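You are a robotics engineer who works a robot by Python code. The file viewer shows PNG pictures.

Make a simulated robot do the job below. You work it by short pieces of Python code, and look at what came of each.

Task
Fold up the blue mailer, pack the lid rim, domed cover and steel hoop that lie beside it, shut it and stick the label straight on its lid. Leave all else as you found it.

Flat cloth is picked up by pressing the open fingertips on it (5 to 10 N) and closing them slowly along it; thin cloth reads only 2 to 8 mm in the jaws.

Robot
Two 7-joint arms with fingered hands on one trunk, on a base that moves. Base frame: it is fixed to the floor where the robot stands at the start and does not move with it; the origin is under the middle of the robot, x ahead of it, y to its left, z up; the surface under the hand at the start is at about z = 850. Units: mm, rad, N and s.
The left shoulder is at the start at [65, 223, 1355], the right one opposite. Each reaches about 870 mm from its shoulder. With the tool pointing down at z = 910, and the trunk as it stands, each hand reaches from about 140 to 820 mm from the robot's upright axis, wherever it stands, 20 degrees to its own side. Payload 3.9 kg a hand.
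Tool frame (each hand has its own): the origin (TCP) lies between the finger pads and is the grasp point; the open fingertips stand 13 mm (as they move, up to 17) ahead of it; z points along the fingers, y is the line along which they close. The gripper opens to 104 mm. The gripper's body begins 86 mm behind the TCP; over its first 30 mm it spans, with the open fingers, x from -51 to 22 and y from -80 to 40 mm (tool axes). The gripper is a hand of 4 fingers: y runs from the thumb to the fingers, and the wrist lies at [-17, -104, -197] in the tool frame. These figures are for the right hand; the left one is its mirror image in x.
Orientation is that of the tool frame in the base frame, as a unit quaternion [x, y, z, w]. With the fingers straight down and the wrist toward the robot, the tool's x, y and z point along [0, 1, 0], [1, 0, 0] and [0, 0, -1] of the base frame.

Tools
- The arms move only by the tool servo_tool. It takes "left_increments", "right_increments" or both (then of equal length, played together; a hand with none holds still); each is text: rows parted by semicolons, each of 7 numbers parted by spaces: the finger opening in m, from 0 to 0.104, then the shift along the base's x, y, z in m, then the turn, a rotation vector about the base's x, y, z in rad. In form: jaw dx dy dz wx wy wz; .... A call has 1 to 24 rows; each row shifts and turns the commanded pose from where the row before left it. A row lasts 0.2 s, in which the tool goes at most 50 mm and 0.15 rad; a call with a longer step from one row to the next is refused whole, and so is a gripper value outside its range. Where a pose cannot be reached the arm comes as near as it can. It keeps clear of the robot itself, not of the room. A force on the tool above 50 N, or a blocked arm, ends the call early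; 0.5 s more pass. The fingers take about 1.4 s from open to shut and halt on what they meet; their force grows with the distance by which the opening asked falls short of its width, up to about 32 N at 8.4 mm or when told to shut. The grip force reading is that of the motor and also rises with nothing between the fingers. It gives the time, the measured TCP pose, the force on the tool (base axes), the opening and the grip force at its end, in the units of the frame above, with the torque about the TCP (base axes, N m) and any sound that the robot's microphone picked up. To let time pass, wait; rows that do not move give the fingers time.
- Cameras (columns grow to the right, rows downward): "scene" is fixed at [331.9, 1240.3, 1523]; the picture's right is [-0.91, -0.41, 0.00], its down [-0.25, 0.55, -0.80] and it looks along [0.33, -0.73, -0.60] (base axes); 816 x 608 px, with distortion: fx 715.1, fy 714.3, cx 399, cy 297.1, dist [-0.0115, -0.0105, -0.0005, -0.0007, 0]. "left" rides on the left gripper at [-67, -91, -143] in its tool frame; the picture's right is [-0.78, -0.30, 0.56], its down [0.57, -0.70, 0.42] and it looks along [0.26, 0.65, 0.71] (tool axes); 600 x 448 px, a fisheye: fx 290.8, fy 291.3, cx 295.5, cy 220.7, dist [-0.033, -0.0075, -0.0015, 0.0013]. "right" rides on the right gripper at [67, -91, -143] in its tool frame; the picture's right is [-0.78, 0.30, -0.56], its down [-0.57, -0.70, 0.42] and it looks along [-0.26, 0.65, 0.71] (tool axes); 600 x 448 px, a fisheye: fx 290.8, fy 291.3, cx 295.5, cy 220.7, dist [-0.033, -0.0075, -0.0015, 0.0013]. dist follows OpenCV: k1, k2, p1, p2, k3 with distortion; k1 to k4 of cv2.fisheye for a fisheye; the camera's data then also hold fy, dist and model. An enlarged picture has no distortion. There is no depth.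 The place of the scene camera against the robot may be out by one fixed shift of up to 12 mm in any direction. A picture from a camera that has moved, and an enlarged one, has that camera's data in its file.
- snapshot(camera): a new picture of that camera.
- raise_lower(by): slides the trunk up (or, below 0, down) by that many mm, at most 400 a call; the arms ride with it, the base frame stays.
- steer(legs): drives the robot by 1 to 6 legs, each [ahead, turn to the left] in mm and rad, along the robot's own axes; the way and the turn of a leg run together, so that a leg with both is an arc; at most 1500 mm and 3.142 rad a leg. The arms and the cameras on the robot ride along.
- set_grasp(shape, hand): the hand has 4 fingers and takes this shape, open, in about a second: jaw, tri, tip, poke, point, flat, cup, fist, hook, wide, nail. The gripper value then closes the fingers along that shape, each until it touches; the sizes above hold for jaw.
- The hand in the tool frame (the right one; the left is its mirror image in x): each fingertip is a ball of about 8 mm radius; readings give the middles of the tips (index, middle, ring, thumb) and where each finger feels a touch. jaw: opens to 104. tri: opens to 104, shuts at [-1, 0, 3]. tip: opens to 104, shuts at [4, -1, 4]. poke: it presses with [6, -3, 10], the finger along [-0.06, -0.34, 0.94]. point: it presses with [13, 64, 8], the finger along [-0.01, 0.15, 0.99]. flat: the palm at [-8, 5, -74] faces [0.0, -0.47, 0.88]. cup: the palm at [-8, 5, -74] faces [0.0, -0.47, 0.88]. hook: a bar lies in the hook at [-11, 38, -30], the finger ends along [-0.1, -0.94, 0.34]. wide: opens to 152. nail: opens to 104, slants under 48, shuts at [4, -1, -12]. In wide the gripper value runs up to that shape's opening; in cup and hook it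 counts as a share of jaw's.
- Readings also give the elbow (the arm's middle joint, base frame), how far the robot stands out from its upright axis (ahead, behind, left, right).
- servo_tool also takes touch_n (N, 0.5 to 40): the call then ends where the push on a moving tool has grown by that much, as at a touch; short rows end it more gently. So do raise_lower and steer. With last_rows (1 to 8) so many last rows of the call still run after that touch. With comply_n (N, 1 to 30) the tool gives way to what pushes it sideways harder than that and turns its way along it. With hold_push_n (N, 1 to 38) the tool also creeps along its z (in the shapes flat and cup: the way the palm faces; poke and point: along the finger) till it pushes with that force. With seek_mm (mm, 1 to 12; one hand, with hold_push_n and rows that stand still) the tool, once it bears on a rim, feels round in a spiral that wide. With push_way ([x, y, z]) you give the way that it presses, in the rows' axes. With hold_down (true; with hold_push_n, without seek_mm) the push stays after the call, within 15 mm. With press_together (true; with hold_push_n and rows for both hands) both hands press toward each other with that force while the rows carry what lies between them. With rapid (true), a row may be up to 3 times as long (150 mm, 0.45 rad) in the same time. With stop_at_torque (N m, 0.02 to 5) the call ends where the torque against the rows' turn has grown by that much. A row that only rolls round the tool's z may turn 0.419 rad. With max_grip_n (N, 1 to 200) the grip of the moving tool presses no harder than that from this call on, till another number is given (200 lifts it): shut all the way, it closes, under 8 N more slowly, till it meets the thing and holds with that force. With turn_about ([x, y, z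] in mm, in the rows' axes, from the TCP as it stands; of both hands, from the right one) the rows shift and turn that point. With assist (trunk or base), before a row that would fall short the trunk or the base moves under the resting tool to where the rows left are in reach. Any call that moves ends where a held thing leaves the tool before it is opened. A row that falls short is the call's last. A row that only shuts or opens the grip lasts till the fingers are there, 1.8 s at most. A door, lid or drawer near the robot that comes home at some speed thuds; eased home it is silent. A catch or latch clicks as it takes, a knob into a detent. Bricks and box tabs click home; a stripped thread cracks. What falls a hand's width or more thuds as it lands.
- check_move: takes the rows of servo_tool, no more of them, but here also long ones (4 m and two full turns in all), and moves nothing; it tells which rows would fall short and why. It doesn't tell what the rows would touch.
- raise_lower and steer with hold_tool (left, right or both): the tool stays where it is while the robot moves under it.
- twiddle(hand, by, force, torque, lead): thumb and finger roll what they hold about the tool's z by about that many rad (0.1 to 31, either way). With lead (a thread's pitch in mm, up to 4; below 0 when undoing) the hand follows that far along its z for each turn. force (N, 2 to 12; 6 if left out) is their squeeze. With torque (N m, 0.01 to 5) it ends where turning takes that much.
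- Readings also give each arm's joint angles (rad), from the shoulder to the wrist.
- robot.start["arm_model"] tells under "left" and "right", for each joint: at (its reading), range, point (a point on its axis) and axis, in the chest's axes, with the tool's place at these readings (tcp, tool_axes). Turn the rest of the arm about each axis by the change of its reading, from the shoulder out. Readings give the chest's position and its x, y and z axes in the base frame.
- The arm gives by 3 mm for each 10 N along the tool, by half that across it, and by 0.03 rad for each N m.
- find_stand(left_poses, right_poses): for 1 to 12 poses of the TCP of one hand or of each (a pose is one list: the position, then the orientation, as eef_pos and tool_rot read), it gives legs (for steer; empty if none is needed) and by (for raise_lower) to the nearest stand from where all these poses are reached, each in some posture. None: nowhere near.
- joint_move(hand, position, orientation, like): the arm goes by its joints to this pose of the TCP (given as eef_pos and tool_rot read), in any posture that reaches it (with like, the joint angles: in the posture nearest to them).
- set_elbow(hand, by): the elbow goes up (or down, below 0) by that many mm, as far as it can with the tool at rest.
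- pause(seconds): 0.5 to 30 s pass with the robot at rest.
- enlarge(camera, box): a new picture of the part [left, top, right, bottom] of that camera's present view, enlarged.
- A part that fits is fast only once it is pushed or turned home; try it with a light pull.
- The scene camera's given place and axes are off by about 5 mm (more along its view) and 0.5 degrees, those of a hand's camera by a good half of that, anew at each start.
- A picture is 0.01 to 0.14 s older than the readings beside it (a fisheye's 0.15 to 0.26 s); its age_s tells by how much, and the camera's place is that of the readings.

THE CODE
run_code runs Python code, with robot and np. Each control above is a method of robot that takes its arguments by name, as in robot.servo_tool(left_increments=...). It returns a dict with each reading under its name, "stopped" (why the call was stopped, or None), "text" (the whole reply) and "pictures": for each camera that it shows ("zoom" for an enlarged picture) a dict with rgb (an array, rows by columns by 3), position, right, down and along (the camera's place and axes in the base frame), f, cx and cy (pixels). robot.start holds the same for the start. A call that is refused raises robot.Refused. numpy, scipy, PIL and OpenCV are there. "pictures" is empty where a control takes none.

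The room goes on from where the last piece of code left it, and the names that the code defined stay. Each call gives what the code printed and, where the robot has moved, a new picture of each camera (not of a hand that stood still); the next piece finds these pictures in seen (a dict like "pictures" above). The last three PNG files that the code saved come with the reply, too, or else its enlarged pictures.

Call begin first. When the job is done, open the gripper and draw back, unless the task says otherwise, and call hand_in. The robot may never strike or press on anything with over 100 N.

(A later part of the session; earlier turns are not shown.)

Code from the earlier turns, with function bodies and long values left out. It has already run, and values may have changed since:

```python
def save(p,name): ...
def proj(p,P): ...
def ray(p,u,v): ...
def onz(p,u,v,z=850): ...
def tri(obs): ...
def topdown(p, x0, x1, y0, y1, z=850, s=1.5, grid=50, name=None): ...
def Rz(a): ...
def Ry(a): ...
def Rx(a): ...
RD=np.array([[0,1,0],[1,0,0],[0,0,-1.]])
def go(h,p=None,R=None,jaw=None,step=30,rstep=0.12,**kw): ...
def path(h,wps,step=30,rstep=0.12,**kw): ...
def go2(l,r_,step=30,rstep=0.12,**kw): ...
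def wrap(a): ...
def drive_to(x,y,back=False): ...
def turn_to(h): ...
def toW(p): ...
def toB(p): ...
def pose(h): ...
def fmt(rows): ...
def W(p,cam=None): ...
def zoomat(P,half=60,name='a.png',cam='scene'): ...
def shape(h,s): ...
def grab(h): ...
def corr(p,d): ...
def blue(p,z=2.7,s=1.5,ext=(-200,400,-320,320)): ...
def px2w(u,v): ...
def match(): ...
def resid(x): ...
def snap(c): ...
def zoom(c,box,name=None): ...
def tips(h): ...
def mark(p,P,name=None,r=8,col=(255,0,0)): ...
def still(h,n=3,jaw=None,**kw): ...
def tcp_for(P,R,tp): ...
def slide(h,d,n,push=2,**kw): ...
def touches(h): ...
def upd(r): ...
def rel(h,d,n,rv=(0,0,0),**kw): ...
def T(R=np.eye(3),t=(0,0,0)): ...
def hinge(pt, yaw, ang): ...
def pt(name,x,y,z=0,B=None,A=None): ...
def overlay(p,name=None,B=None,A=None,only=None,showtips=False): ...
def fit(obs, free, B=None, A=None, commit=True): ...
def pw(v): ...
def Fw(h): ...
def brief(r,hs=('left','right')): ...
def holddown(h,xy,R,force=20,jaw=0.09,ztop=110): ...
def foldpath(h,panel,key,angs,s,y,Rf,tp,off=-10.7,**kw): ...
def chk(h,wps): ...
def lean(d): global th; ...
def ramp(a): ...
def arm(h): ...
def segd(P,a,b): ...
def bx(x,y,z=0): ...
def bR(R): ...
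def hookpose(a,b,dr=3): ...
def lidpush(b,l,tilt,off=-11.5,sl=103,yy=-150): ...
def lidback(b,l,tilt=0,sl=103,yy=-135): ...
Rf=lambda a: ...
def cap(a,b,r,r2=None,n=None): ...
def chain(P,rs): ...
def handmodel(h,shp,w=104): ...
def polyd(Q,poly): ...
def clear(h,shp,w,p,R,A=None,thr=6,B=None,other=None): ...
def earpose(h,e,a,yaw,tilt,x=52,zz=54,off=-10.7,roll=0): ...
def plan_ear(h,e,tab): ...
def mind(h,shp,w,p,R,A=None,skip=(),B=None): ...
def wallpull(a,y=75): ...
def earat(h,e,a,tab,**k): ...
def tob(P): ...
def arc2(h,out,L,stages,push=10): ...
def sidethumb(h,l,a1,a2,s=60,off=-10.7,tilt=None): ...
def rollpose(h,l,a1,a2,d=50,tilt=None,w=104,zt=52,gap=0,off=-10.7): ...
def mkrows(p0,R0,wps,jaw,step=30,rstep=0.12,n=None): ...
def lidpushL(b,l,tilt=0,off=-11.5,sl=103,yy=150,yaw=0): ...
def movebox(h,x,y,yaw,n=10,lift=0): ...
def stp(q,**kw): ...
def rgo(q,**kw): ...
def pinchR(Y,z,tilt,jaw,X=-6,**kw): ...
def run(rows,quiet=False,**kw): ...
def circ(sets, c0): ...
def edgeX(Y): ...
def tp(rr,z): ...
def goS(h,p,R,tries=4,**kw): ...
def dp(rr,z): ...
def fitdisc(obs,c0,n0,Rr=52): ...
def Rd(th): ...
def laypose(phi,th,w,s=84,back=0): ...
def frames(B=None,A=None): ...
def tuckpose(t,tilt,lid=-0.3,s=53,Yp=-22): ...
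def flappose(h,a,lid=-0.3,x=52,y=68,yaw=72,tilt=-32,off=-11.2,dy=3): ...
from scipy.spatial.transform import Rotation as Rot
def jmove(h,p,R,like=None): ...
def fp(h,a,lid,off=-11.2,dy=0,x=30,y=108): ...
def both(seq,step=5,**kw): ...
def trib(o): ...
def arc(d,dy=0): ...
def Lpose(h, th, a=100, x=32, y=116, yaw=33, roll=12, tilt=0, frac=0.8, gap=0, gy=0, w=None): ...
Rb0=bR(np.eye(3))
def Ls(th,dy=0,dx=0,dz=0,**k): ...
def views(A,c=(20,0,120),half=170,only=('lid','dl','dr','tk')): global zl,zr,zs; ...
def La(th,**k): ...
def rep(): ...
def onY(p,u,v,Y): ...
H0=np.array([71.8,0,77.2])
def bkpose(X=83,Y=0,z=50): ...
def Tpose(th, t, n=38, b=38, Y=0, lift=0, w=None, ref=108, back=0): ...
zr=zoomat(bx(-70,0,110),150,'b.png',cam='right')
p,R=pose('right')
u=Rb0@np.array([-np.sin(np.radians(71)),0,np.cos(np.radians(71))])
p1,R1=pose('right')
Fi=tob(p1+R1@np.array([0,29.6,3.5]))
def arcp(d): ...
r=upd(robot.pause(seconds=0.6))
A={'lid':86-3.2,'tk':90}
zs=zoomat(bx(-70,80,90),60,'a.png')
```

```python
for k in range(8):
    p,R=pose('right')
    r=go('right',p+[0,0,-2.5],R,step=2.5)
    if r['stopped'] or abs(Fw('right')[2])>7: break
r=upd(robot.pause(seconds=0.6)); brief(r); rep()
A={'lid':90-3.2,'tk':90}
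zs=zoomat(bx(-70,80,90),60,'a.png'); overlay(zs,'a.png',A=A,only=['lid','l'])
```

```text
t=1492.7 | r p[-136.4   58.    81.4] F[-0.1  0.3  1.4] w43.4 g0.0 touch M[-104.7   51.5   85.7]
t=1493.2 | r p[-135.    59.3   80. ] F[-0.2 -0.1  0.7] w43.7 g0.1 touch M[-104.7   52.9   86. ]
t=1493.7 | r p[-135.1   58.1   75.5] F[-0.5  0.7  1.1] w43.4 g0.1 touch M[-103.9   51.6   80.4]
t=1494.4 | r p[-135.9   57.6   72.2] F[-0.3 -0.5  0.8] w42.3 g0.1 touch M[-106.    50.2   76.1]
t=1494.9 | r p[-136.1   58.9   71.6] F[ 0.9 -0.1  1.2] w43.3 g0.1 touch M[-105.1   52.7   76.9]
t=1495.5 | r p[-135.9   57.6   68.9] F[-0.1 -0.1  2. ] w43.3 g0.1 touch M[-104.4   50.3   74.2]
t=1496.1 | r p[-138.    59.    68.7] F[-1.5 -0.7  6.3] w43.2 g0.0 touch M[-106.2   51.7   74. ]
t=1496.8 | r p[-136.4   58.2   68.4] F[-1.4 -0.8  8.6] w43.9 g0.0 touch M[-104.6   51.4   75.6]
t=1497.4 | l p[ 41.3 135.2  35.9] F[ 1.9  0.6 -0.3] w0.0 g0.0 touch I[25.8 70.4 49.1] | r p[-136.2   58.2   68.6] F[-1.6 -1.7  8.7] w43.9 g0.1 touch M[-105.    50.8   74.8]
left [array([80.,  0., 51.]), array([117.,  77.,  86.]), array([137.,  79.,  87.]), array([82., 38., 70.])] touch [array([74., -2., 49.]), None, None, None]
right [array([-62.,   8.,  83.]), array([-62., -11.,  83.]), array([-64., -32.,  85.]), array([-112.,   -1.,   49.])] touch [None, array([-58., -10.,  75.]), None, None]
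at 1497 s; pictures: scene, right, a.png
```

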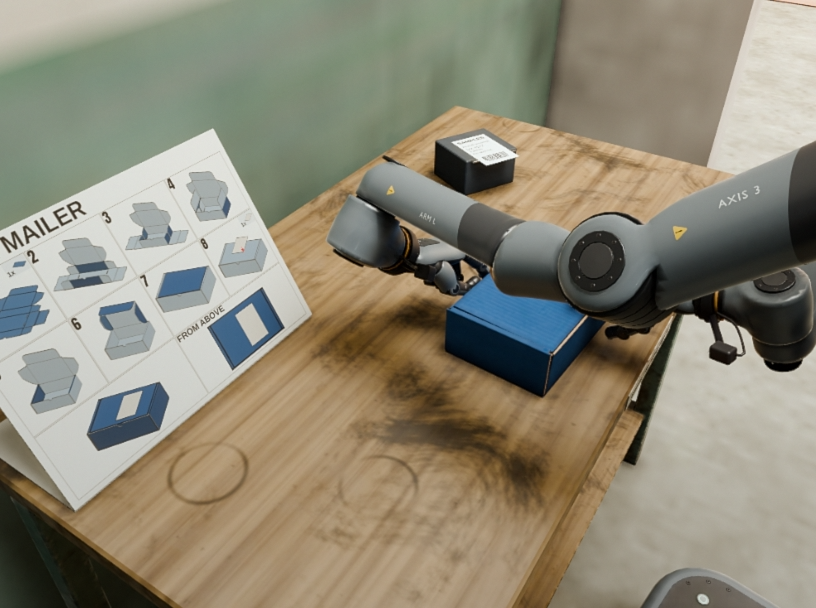

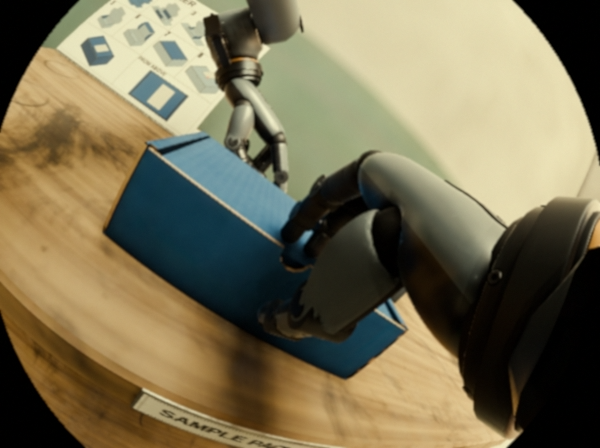

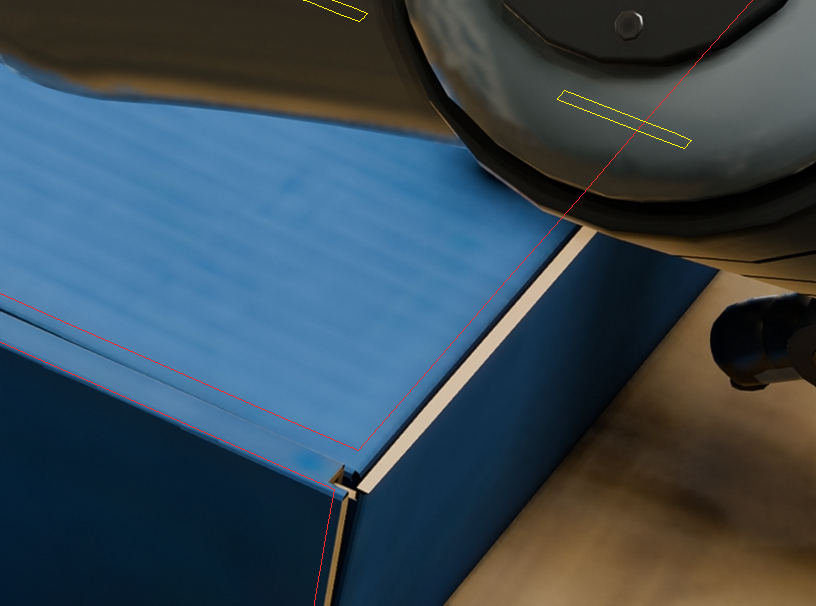

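```python
r=upd(robot.pause(seconds=3)); brief(r)
for k in range(4):
    p,R=pose('right')
    r=go('right',p+[0,0,4],R,step=2)
p,R=pose('right'); r=go('right',p+[0,0,20],R,step=5)
r=upd(robot.pause(seconds=2)); brief(r); rep()
zs=zoomat(bx(-70,80,90),60,'a.png'); overlay(zs,'a.png',A=A,only=['lid','l'])
```

```text
t=1500.4 | l p[ 41.3 135.2  35.9] F[1.9 0.4 0. ] w0.0 g0.1 touch I[24.8 70.1 50.1] | r p[-136.7   58.1   69.3] F[-1.4 -1.6  9.8] w42.9 g0.1 touch M[-105.6   50.5   74.9]
t=1501.2 | r p[-136.    58.8   70.3] F[0.7 1.2 4.8] w42.4 g0.0 touch M[-106.4   50.    74.5]
t=1502.0 | r p[-135.5   57.8   71.4] F[-0.1  0.6  0.5] w42.4 g0.0
t=1502.7 | r p[-134.7   56.7   75.7] F[ 0.2 -0.6 -0.2] w42.5 g0.0
t=1503.6 | r p[-135.6   58.3   79.1] F[0.  0.  0.6] w42.5 g0.1
t=1504.9 | r p[-136.2   58.6   98.9] F[0.4 0.2 0.3] w42.5 g0.0
t=1506.9 | l p[ 41.7 135.4  35.3] F[0.7 0.  0. ] w96.0 g0.0 touch I[25.  73.3 49.5] | r p[-136.1   58.7   98.7] F[-0.1  0.3 -0. ] w42.5 g0.0
left [array([80.,  2., 50.]), array([118.,  78.,  85.]), array([138.,  80.,  86.]), array([82., 39., 70.])] touch [array([73.,  1., 50.]), None, None, None]
right [array([-62.,   9., 112.]), array([-62., -11., 111.]), array([-63., -31., 115.]), array([-112.,   -0.,   80.])] touch []
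at 1507 s; pictures: scene, right, left, a.png
```

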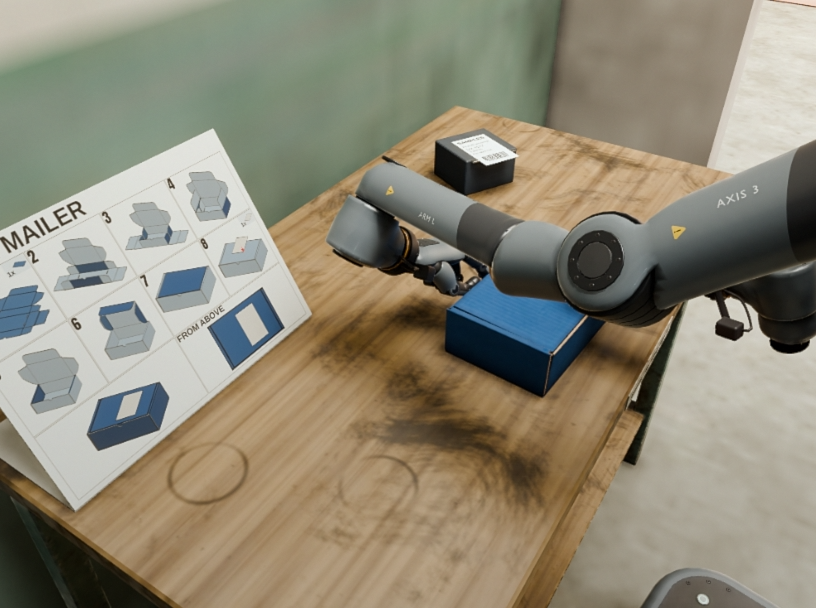

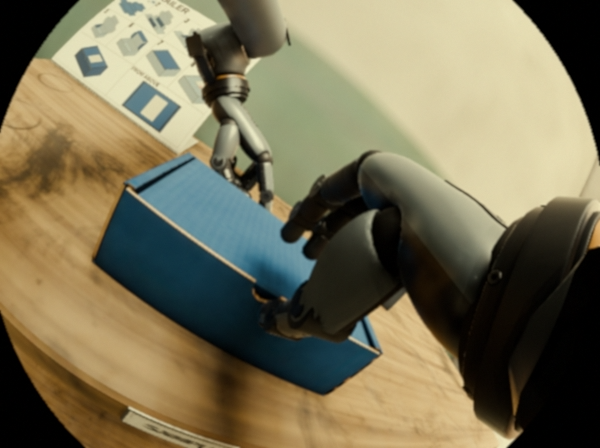

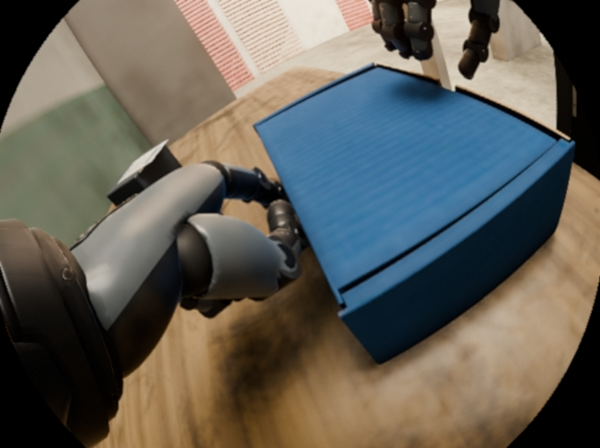

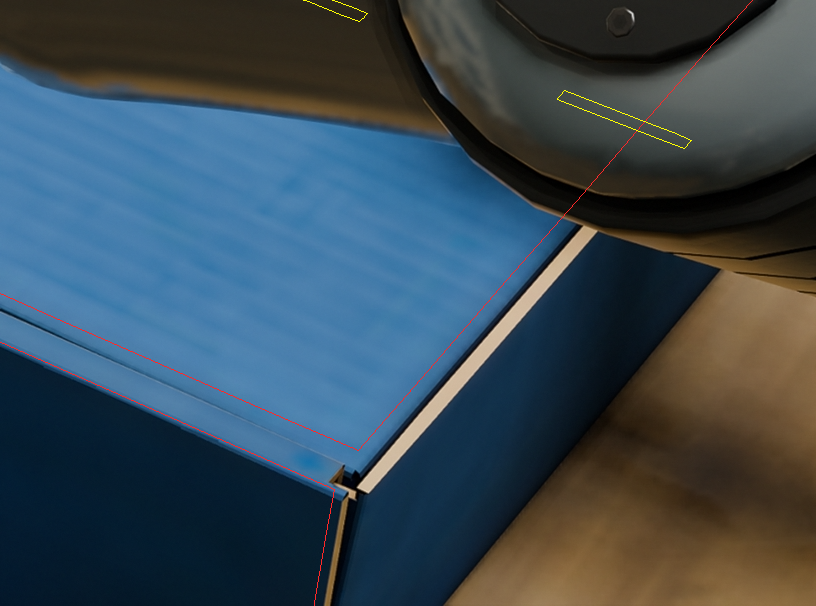

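```python
r=path('left',[bkpose(93,0,50),bkpose(98,10,150)],step=15)
r=path('left',[(np.array([-40,330,230.]),Rz(-50)@Ry(-10)@RD)],step=25)
p,R=pose('right')
r=path('right',[(p+[0,0,80],R),(np.array([20,-200,200.]),Rz(-10)@Ry(-30)@RD)],step=25)
r=upd(robot.pause(seconds=0.6)); brief(r)
zs1=zoomat(np.array([275,-255,70.]),60,'a.png')
zr1=zoomat(np.array([275,-255,70.]),60,'b.png',cam='right')
zb=zoom('scene',[150,220,320,390],'c.png')
```

```text
t=1508.9 | l p[ 59.4 149.2 134.4] F[ 0.7  0.  -0.4] w96.0 g0.0
t=1511.5 | l p[-38.3 329.2 230.6] F[-0.6  0.1 -0.2] w96.0 g0.0
t=1515.4 | r p[  21.1 -199.6  201.3] F[-0.1  0.1  0.4] w42.5 g0.1
t=1516.0 | l p[-38.5 329.1 230.6] F[-0.2  0.  -0.2] w96.0 g0.1 | r p[  20.9 -199.2  200.9] F[-0.  -0.2  0.3] w42.5 g0.1
at 1516 s; pictures: scene, right, left, a.png, b.png, c.png
```

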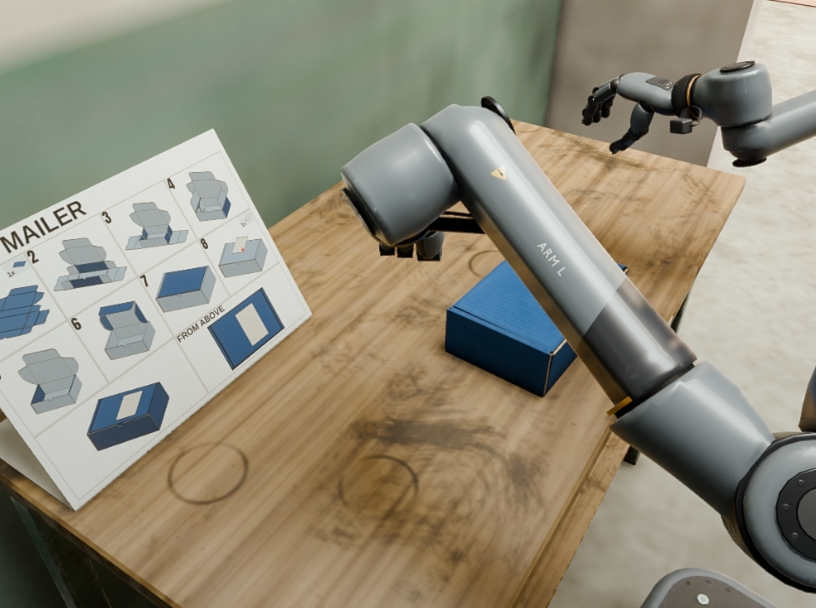

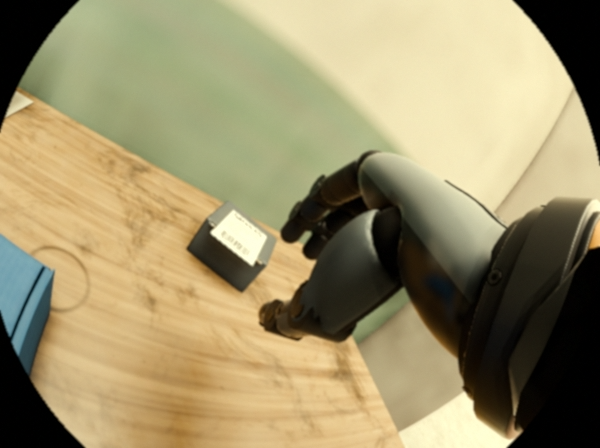

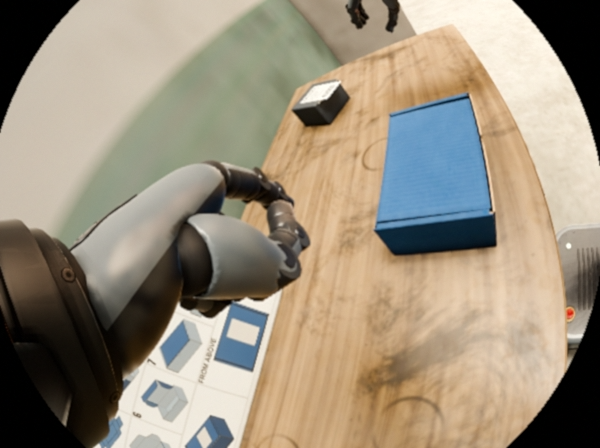

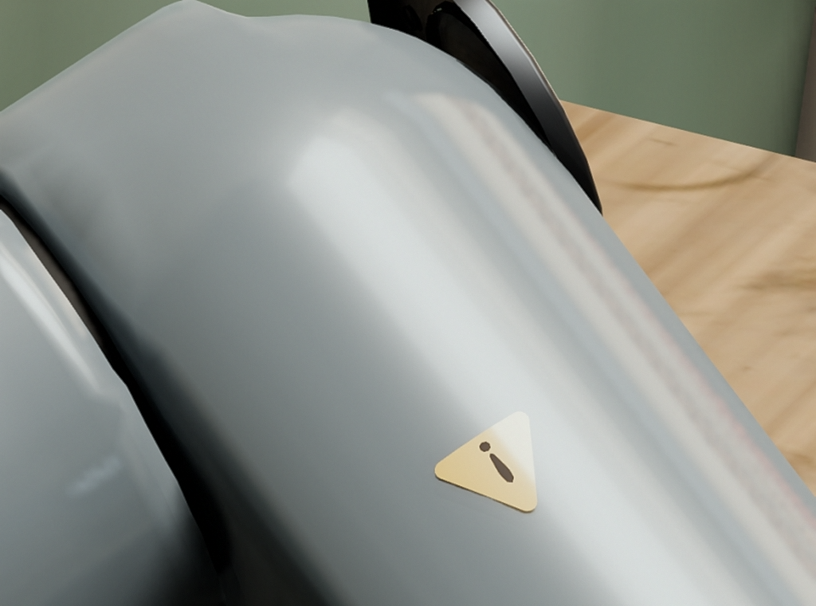

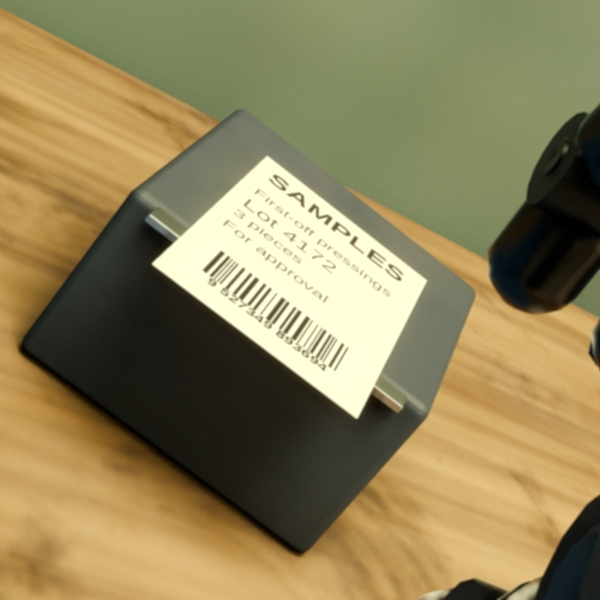

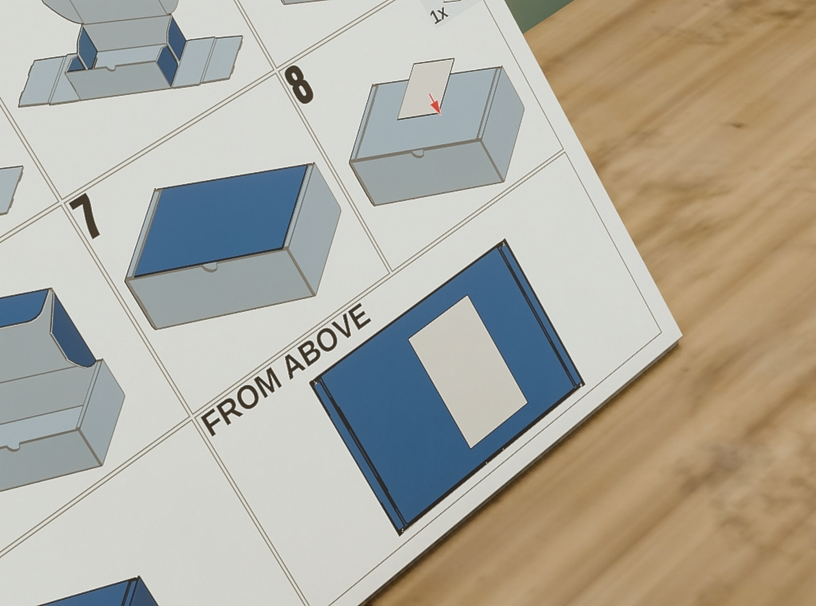

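```python
import cv2
src=np.float32([[311,383],[505,240],[584,385],[401,535]]); dst=np.float32([[-121.5,78],[121.5,78],[121.5,-78],[-121.5,-78]])
Hh=cv2.getPerspectiveTransform(src,dst); q=cv2.perspectiveTransform(np.float32([[[409,340],[468,296],[527,402],[472,448]]]),Hh)[0]; print(q,q.mean(0))
tgt=(np.array([-60,300,110.]),Rz(-70)@Ry(-40)@RD)
chk('left',[tgt])
```

```text
[[-17.9  56.9]
 [ 57.6  56.8]
 [ 57.6 -55.8]
 [-16.6 -57. ]] [20.2  0.2]
every row is in reach
left fingertips at the last pose, as now bent (base frame): [[542.0, 578.0, 1000.0], [561.0, 668.0, 998.0], [579.0, 674.0, 1000.0], [534.0, 619.0, 1000.0]]
at 1516 s; pictures: scene
```

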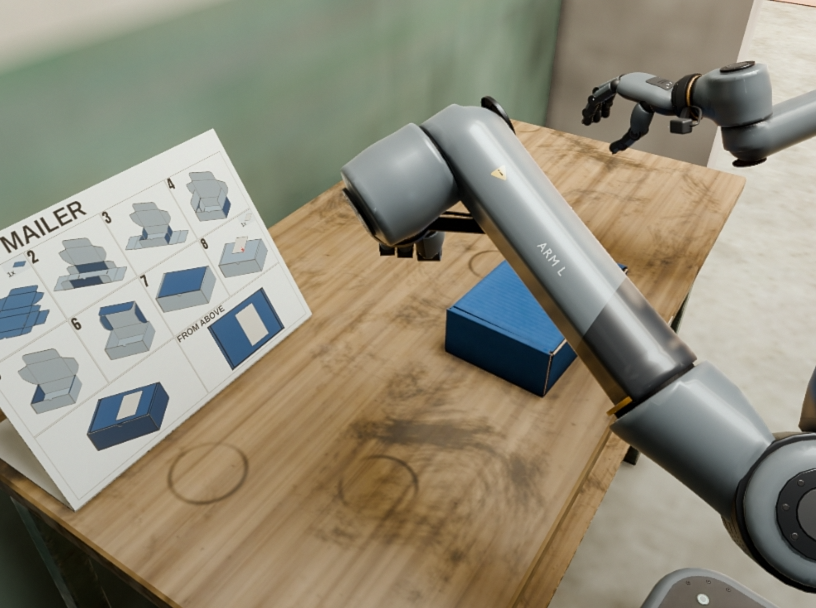

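```python
zb1=zoom('scene',[195,280,300,378],'a.png')
zb2=zoom('scene',[75,370,180,460],'b.png')
zb3=zoom('scene',[205,200,285,285],'c.png')
```

```text
at 1516 s; pictures: a.png, b.png, c.png
```

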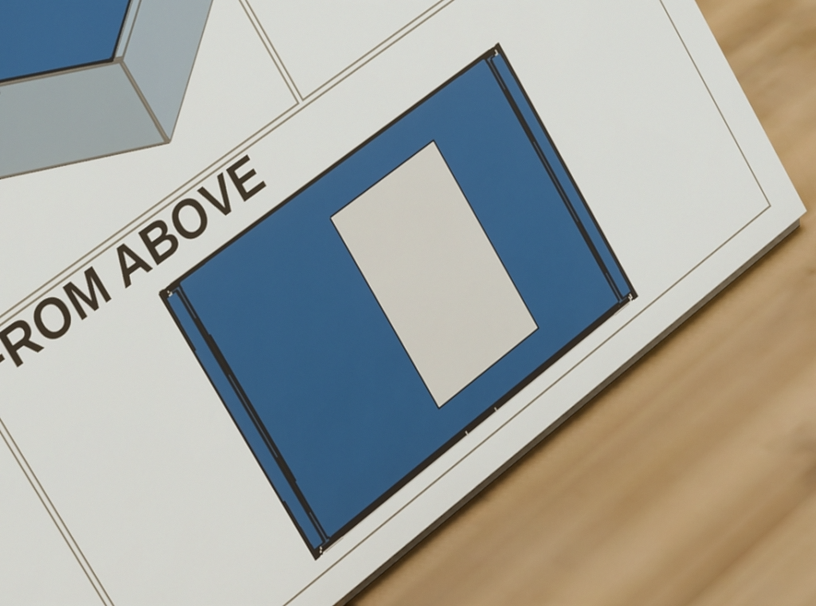

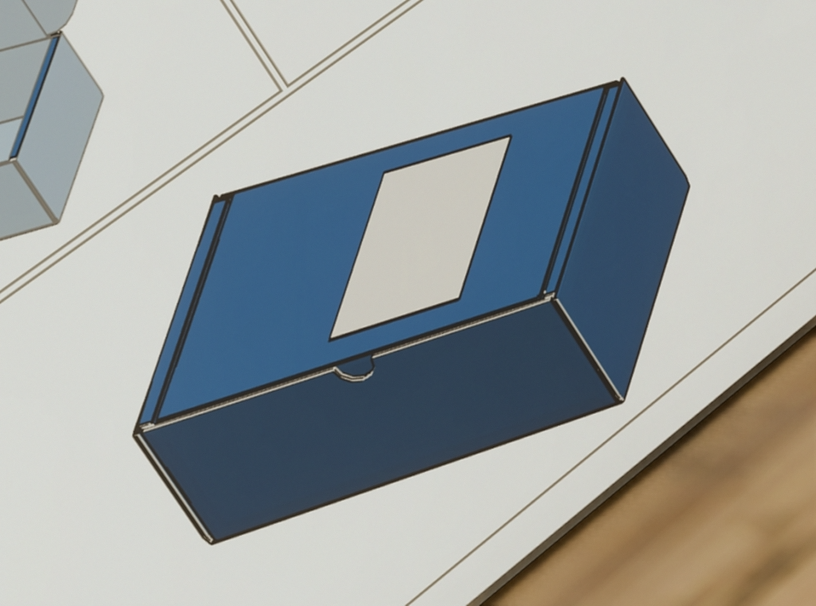

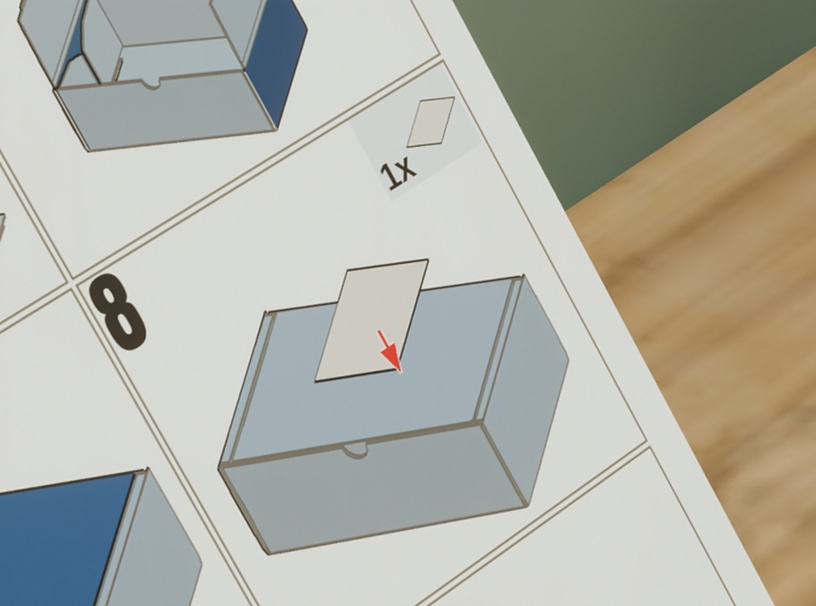

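```python
src=np.float32([[160,293],[499,43],[637,296],[316,559]]); dst=np.float32([[-122,78.5],[122,78.5],[122,-78.5],[-122,-78.5]])
Hh=cv2.getPerspectiveTransform(src,dst); q=cv2.perspectiveTransform(np.float32([[[331,217],[433,141],[538,328],[439,408],[467,433],[496,409]]]),Hh)[0]; print(q,q[:4].mean(0))
r=path('left',[tgt],step=25)
r=upd(robot.pause(seconds=0.6)); print(arm('left'))
zs1=zoomat(np.array([275,-255,70.]),60,'a.png')
zl1=zoomat(np.array([275,-255,70.]),45,'c.png',cam='left')
```

```text
[[-17.7  57.6]
 [ 57.1  57.5]
 [ 57.7 -57.4]
 [-18.  -57.4]
 [-10.9 -77.5]
 [ 11.3 -77.4]] [19.8  0.1]
t=1517.7 | l p[-61.1 299.2 111.2] F[-0.6 -0.5 -0.7] w96.0 g0.0
(array([-114.9,  499.6,  194.4]), array([-439.1,  372. ,  247.2]))
at 1518 s; pictures: scene, left, a.png, c.png
```

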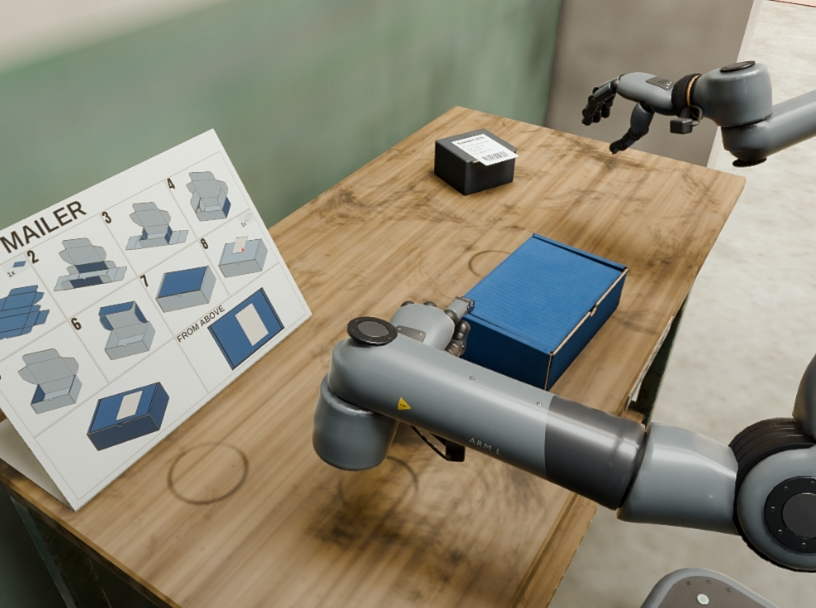

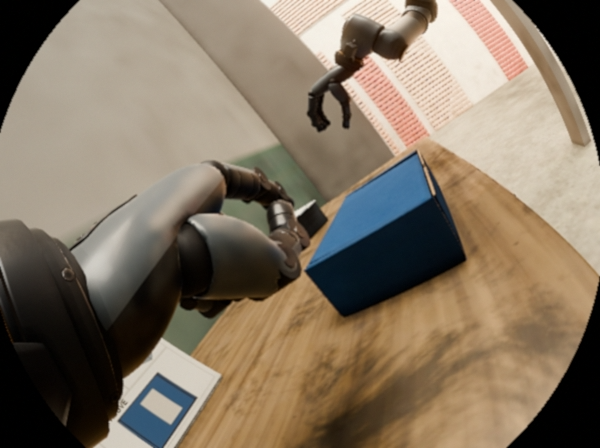

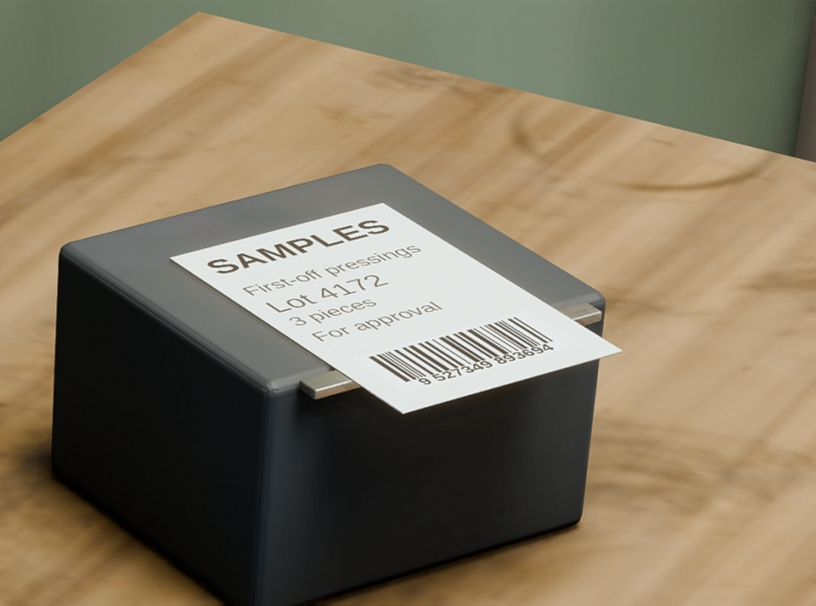

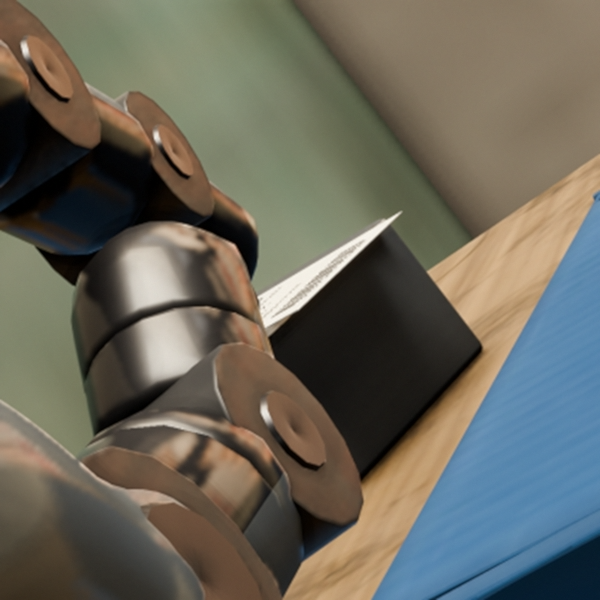

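```python
def t2(a,b):
    X,res=tri([(zs1,*a),(zr1,*b)]); print(X.round(1),np.round(res,1)); return X
LC=np.array([t2((170,257),(267,156)),t2((383,203),(427,281)),t2((622,351),(357,418)),t2((402,414),(151,264))])
print('sides',[round(np.linalg.norm(LC[i]-LC[(i+1)%4]),1) for i in range(4)])
ax=(LC[0]+LC[1]-LC[2]-LC[3])/2; print('axis',ax,np.degrees(np.arctan2(ax[1],ax[0])))
w_=(LC[0]-LC[1]+LC[3]-LC[2])/2; print('across',w_,np.degrees(np.arctan2(w_[1],w_[0]))-90)
print('disp'); DT=np.array([t2((268,390),(134,190)),t2((605,298),(427,412)),t2((60,250),(240,109)),t2((385,164),(475,291))])
print('bar'); BAR=np.array([t2((315,392),(146,218)),t2((602,315),(400,408))])
print('bottom',onz(zr1,20,348,0),onz(zr1,303,553,0),onz(zs1,581,522,0),onz(zs1,51,473,0))
print(r['robot x, y, heading'])
```

```text
[ 340.9 -227.8   74.5] [0.5 0.5]
[ 318.4 -301.    73.7] [0.7 0.7]
[ 210.  -265.7   73.5] [0.5 0.5]
[ 232.4 -192.3   73.9] [0.4 0.4]
sides [np.float64(76.6), np.float64(114.0), np.float64(76.7), np.float64(114.2)]
axis [108.5 -35.4   0.4] -18.090912445570076
across [22.5 73.3  0.6] -17.04134776522578
disp
[ 270.8 -182.7   72. ] [0.5 0.5]
[ 235.8 -295.7   71.3] [0.8 0.8]
[ 372.1 -215.8   71.6] [0.9 0.9]
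[ 337.4 -328.3   71.6] [0.8 0.8]
bar
[ 259.  -188.7   72.5] [0.1 0.1]
[ 228.8 -283.8   72.2] [0.6 0.6]
bottom [ 271.1 -183.5    0. ] [ 236. -296.    0.] [ 234.2 -293.7    0. ] [ 370.5 -213.3    0. ]
[8.8, 470.0, -0.293]
at 1518 s; pictures: none, as the robot has not moved
```

```python
LY=-17.6; LE=(LC[2]+LC[3])/2; LE[2]=73.6
lu=Rz(LY)@np.array([1.,0,0]); lv=Rz(LY)@np.array([0,1.,0])
def UP(yaw,pitch=0): return Rz(yaw)@Ry(pitch)@Ry(-90)@RD@Rz(180)
RU=UP(LY); print(RU.round(2))
def labpose(d=12,dz=0): return LE+lu*d+[0,0,dz]-RU@np.array([-5,0,3.5]),RU
print(labpose()[0])
p0,R0=pose('right'); print(r['right_joint angles'])
axd=R0@np.array([0,0.6,0.8])
for sgn in(1,-1):
    Rm=[Rot.from_rotvec(axd*sgn*np.radians(a)).as_matrix()@R0 for a in(60,120,180)]
    print(sgn); chk('right',[(np.array([60,-200,220.]),Rm[0]),(np.array([80,-200,220.]),Rm[1]),(np.array([100,-200,200.]),Rm[2]),(labpose(-60,60)[0],RU),labpose(-40),labpose(),labpose(-60,60),(bx(-47,-20,190),UP(5,20)),(bx(-47,-20,112),UP(5,20)),(bx(-100,-20,130),UP(5,20))])
```

```text
[[-0.3 -0.   0.9]
 [-0.9 -0.  -0.3]
 [ 0.  -1.  -0. ]]
[ 227.8 -236.3   73.6]
[0.346, 1.065, -0.993, 2.159, -0.377, -1.208, 1.635]
1
right hand would fall short: row 3, 4, 5, 6, 7, 8, 9, 10 (row 3: the arm would meet the robot's body; short by 18.0 mm and 0.681 rad; another posture of the arm reaches the last pose; with assist the robot looks for a place from which the rows are in reach)
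right fingertips at the last pose, as now bent (base frame): [[385.0, 392.0, 950.0], [389.0, 412.0, 951.0], [391.0, 433.0, 952.0], [406.0, 397.0, 1006.0]]
-1
every row is in reach
right fingertips at the last pose, as now bent (base frame): [[385.0, 392.0, 950.0], [389.0, 412.0, 951.0], [391.0, 433.0, 952.0], [406.0, 397.0, 1006.0]]
at 1518 s; pictures: scene
```

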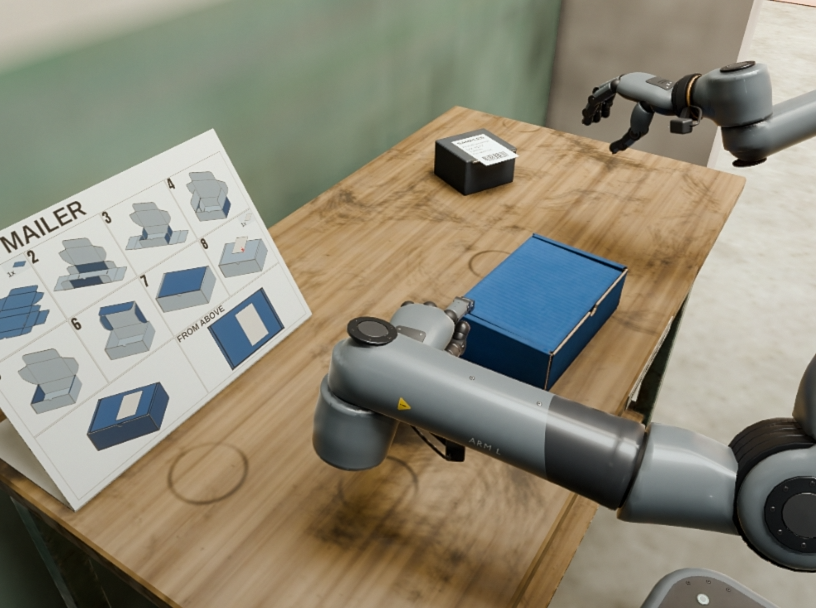

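```python
Rm=[Rot.from_rotvec(-axd*np.radians(a)).as_matrix()@R0 for a in(60,120,180)]
r=path('right',[(np.array([60,-200,220.]),Rm[0]),(np.array([80,-200,220.]),Rm[1]),(np.array([100,-200,200.]),Rm[2],0.026),(labpose(-60,60)[0],RU)],step=25)
print(arm('right'),r['right_joint angles'])
r=path('right',[labpose(-45)],step=15)
r=upd(robot.pause(seconds=0.6)); brief(r); print(arm('right'),r['right_joint angles']); print([t.round(1) for t in tips('right')])
zr2=zoomat(LE+lu*40,110,'b.png',cam='right'); zs2=zoomat(LE,70,'a.png')
```

```text
t=1523.5 | r p[  93.  -202.7  206.3] F[ 0.2 -0.8  0.1] w28.1 g0.0
t=1525.8 | r p[ 158.2 -215.9  132.4] F[-0.6 -0.4 -0.7] w26.4 g0.1
(array([ -24.5, -141.8,  237.4]), array([-200.3, -370.1,  436.9])) [1.203, 0.812, -1.894, 1.56, 0.211, -1.033, -0.981]
t=1527.3 | r p[ 173.3 -219.    74.1] F[ 0.1  0.3 -0.1] w26.4 g0.0
t=1527.9 | l p[-60.3 300.1 110. ] F[ 0.3 -0.2  0.2] w96.0 g0.0 | r p[ 173.2 -219.1   74.1] F[ 0.3 -0.4 -0.2] w26.4 g0.1
(array([  -9.4, -141.9,  177.1]), array([-198.1, -341.3,  395.2])) [1.105, 0.66, -1.908, 1.288, 0.157, -0.937, -0.93]
[array([ 174.9, -229.4,   53.5]), array([ 180. , -210.3,   53.1]), array([ 183.9, -190.4,   52.8]), array([ 176.5, -220.4,   95.9])]
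at 1528 s; pictures: scene, right, b.png, a.png
```

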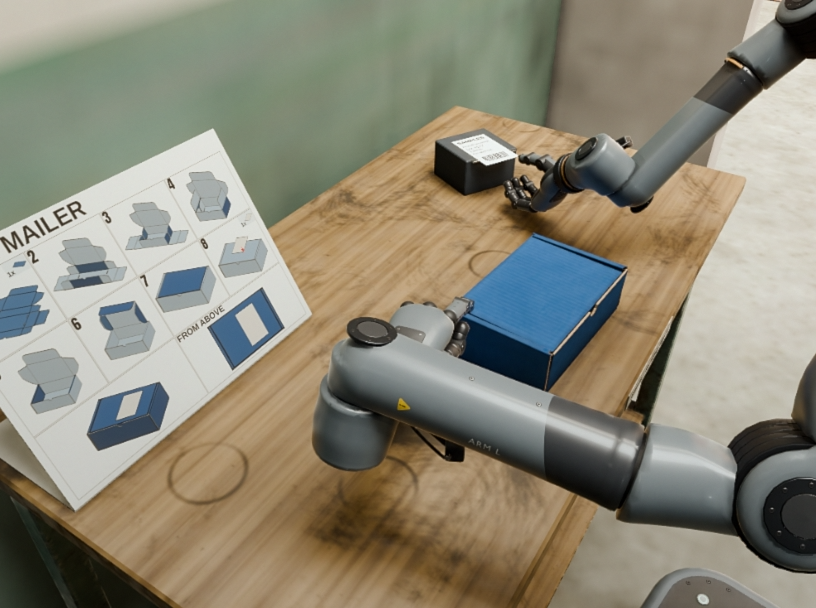

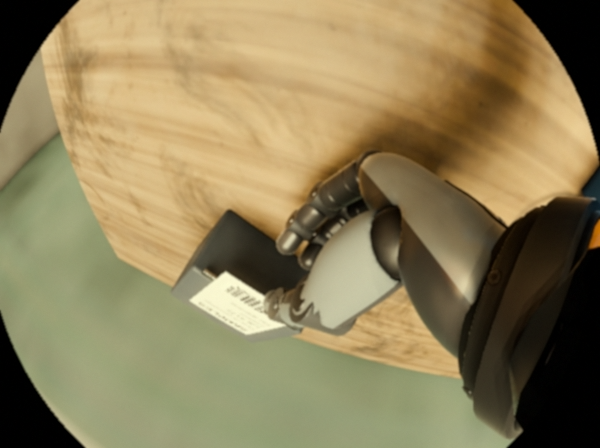

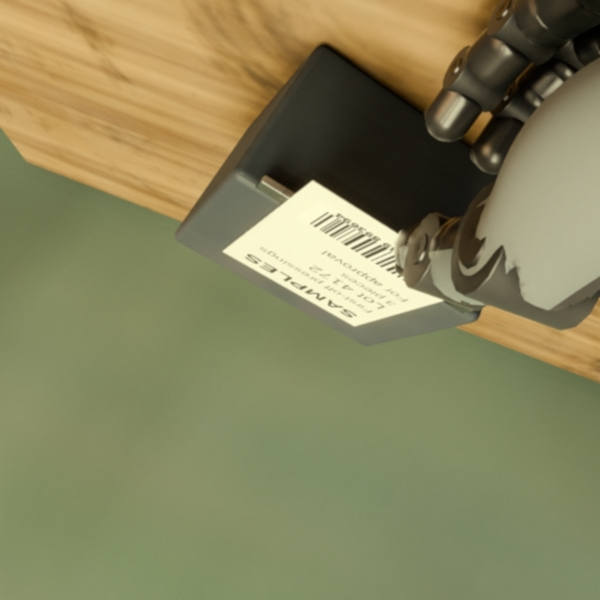

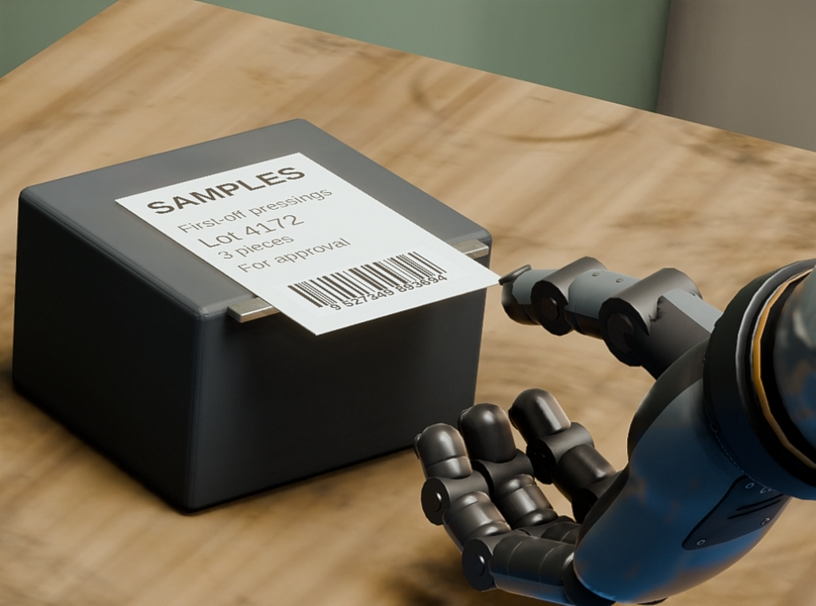

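```python
for a,b in[((501,280),(312,180)),((299,153),(223,251)),((116,200),(355,326))]:
    X,res=tri([(zs2,*a),(zr2,*b)]); print(X.round(1),np.round(res,1))
print(tri([(zr1,357,418),(zr2,312,180)]))
r=path('right',[labpose(-15)],step=10)
r=path('right',[labpose(12)],step=3,touch_n=3)
r=upd(robot.pause(seconds=0.6)); brief(r); print([((t-LE)@lu).round(1) for t in tips('right')],[t[2].round(1) for t in tips('right')])
zr3=zoomat(LE+lu*20,90,'b.png',cam='right'); zs3=zoomat(LE,50,'a.png')
```

```text
[ 208.6 -260.4   75.7] [0.2 0.2]
[ 313.2 -293.6   77. ] [0.2 0.2]
[ 336.  -222.1   77.4] [0.2 0.2]
(array([ 195.9, -259. ,   82.3]), [0.43925527020726773, 0.4392552702072394])
t=1529.3 | r p[ 203.1 -229.6   73.4] F[ 0.2 -0.8  0.1] w26.4 g0.0
t=1531.8 | r p[ 228.1 -236.2   72.3] F[ 0.2 -0.2  0. ] w26.4 g0.1
t=1532.4 | l p[-60.2 299.2 110.2] F[-0.2  0.2  0.3] w96.0 g0.0 | r p[ 228.1 -236.2   72.1] F[0.2 0.  0.2] w26.4 g0.2
[np.float64(13.5), np.float64(12.5), np.float64(10.1), np.float64(12.3)] [np.float64(51.6), np.float64(51.1), np.float64(50.8), np.float64(93.9)]
at 1532 s; pictures: scene, right, b.png, a.png
```

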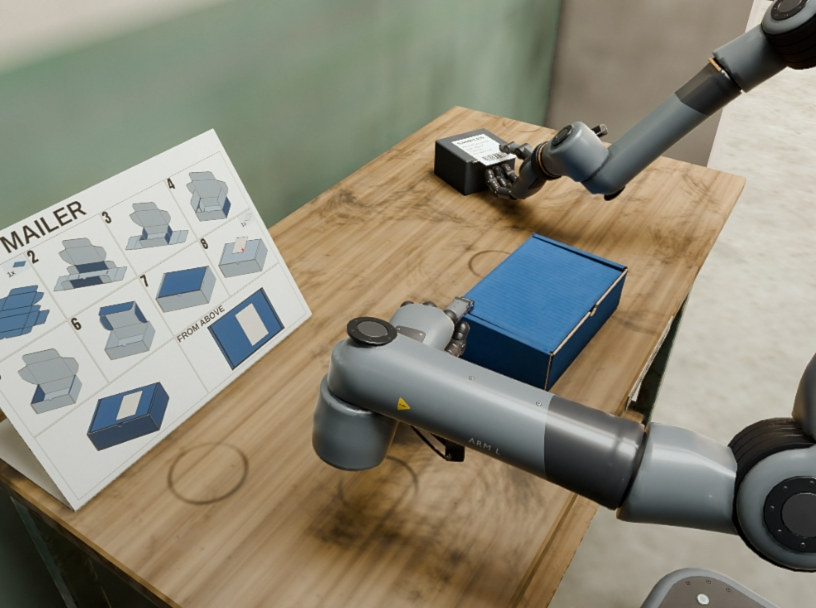

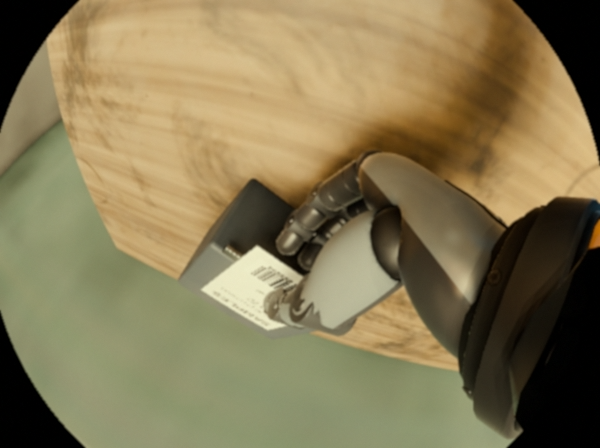

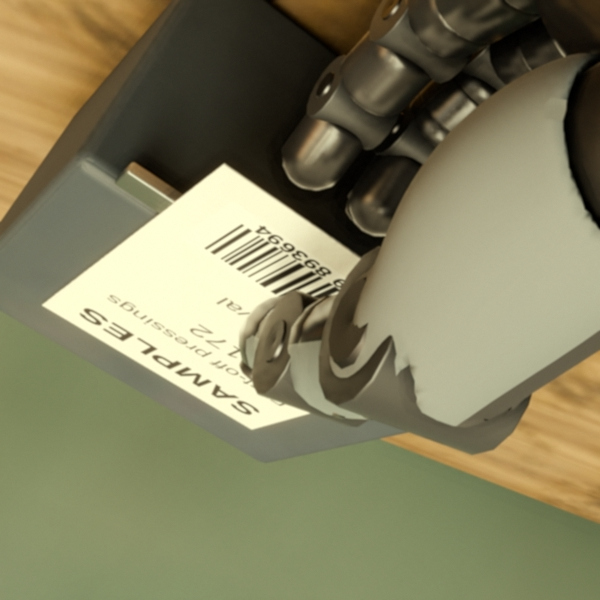

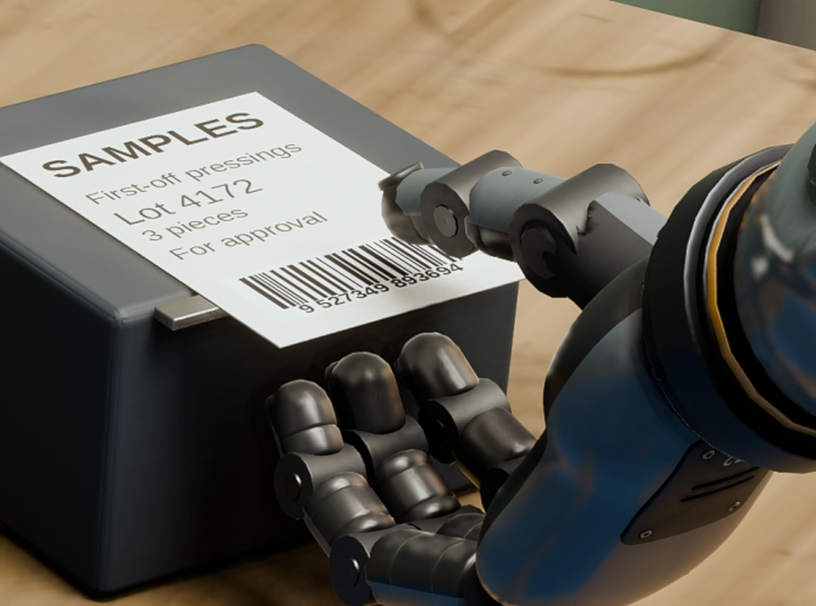

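```python
p,R=pose('right'); r=go('right',p+[0,0,2.3],RU,step=2)
r=run({'right':[[0.012,0,0,0,0,0,0]]*2},max_grip_n=10)
print([t.round(1) for t in tips('right')])
r=run({'right':[[0.0,0,0,0,0,0,0]]*5},max_grip_n=10)
r=upd(robot.pause(seconds=0.6)); brief(r); print([((t-LE)@lu).round(1) for t in tips('right')],[t[2].round(1) for t in tips('right')])
zr3=zoomat(LE+lu*20,90,'b.png',cam='right'); zs3=zoomat(LE+lu*20,60,'a.png')
```

```text
t=1533.5 | r p[ 226.7 -235.2   74.9] F[-0.3 -0.9 -0.1] w26.4 g0.1
t=1534.7 | r p[ 226.8 -235.4   74.9] F[ 0.  -0.1 -0.2] w13.0 g0.0
[array([ 228.9, -244.2,   60.1]), array([ 233.4, -225.9,   61.8]), array([ 237.2, -206.4,   61. ]), array([ 229. , -236.2,   87.8])]
t=1536.7 | r p[ 226.7 -235.4   75.1] F[-0.1 -0.1  0.1] w0.0 g10.1 touch I[ 226.9 -244.2   75.6] M[ 232.7 -225.7   77.3] R[ 233.9 -207.9   77.8] T[ 229.  -235.4   76.3]
t=1537.3 | l p[-60.3 299.2 110.2] F[ 0.1 -0.1  0.4] w96.0 g0.1 | r p[ 226.7 -235.4   75.1] F[-0.3 -0.2  0.3] w0.0 g10.2 touch I[ 228.  -244.    74.8] M[ 232.2 -225.9   76.6] R[ 234.5 -206.8   78.7] T[ 229.1 -236.6   76.8]
[np.float64(9.8), np.float64(11.0), np.float64(7.2), np.float64(8.6)] [np.float64(69.7), np.float64(70.9), np.float64(71.4), np.float64(82.0)]
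at 1537 s; pictures: scene, right, b.png, a.png
```

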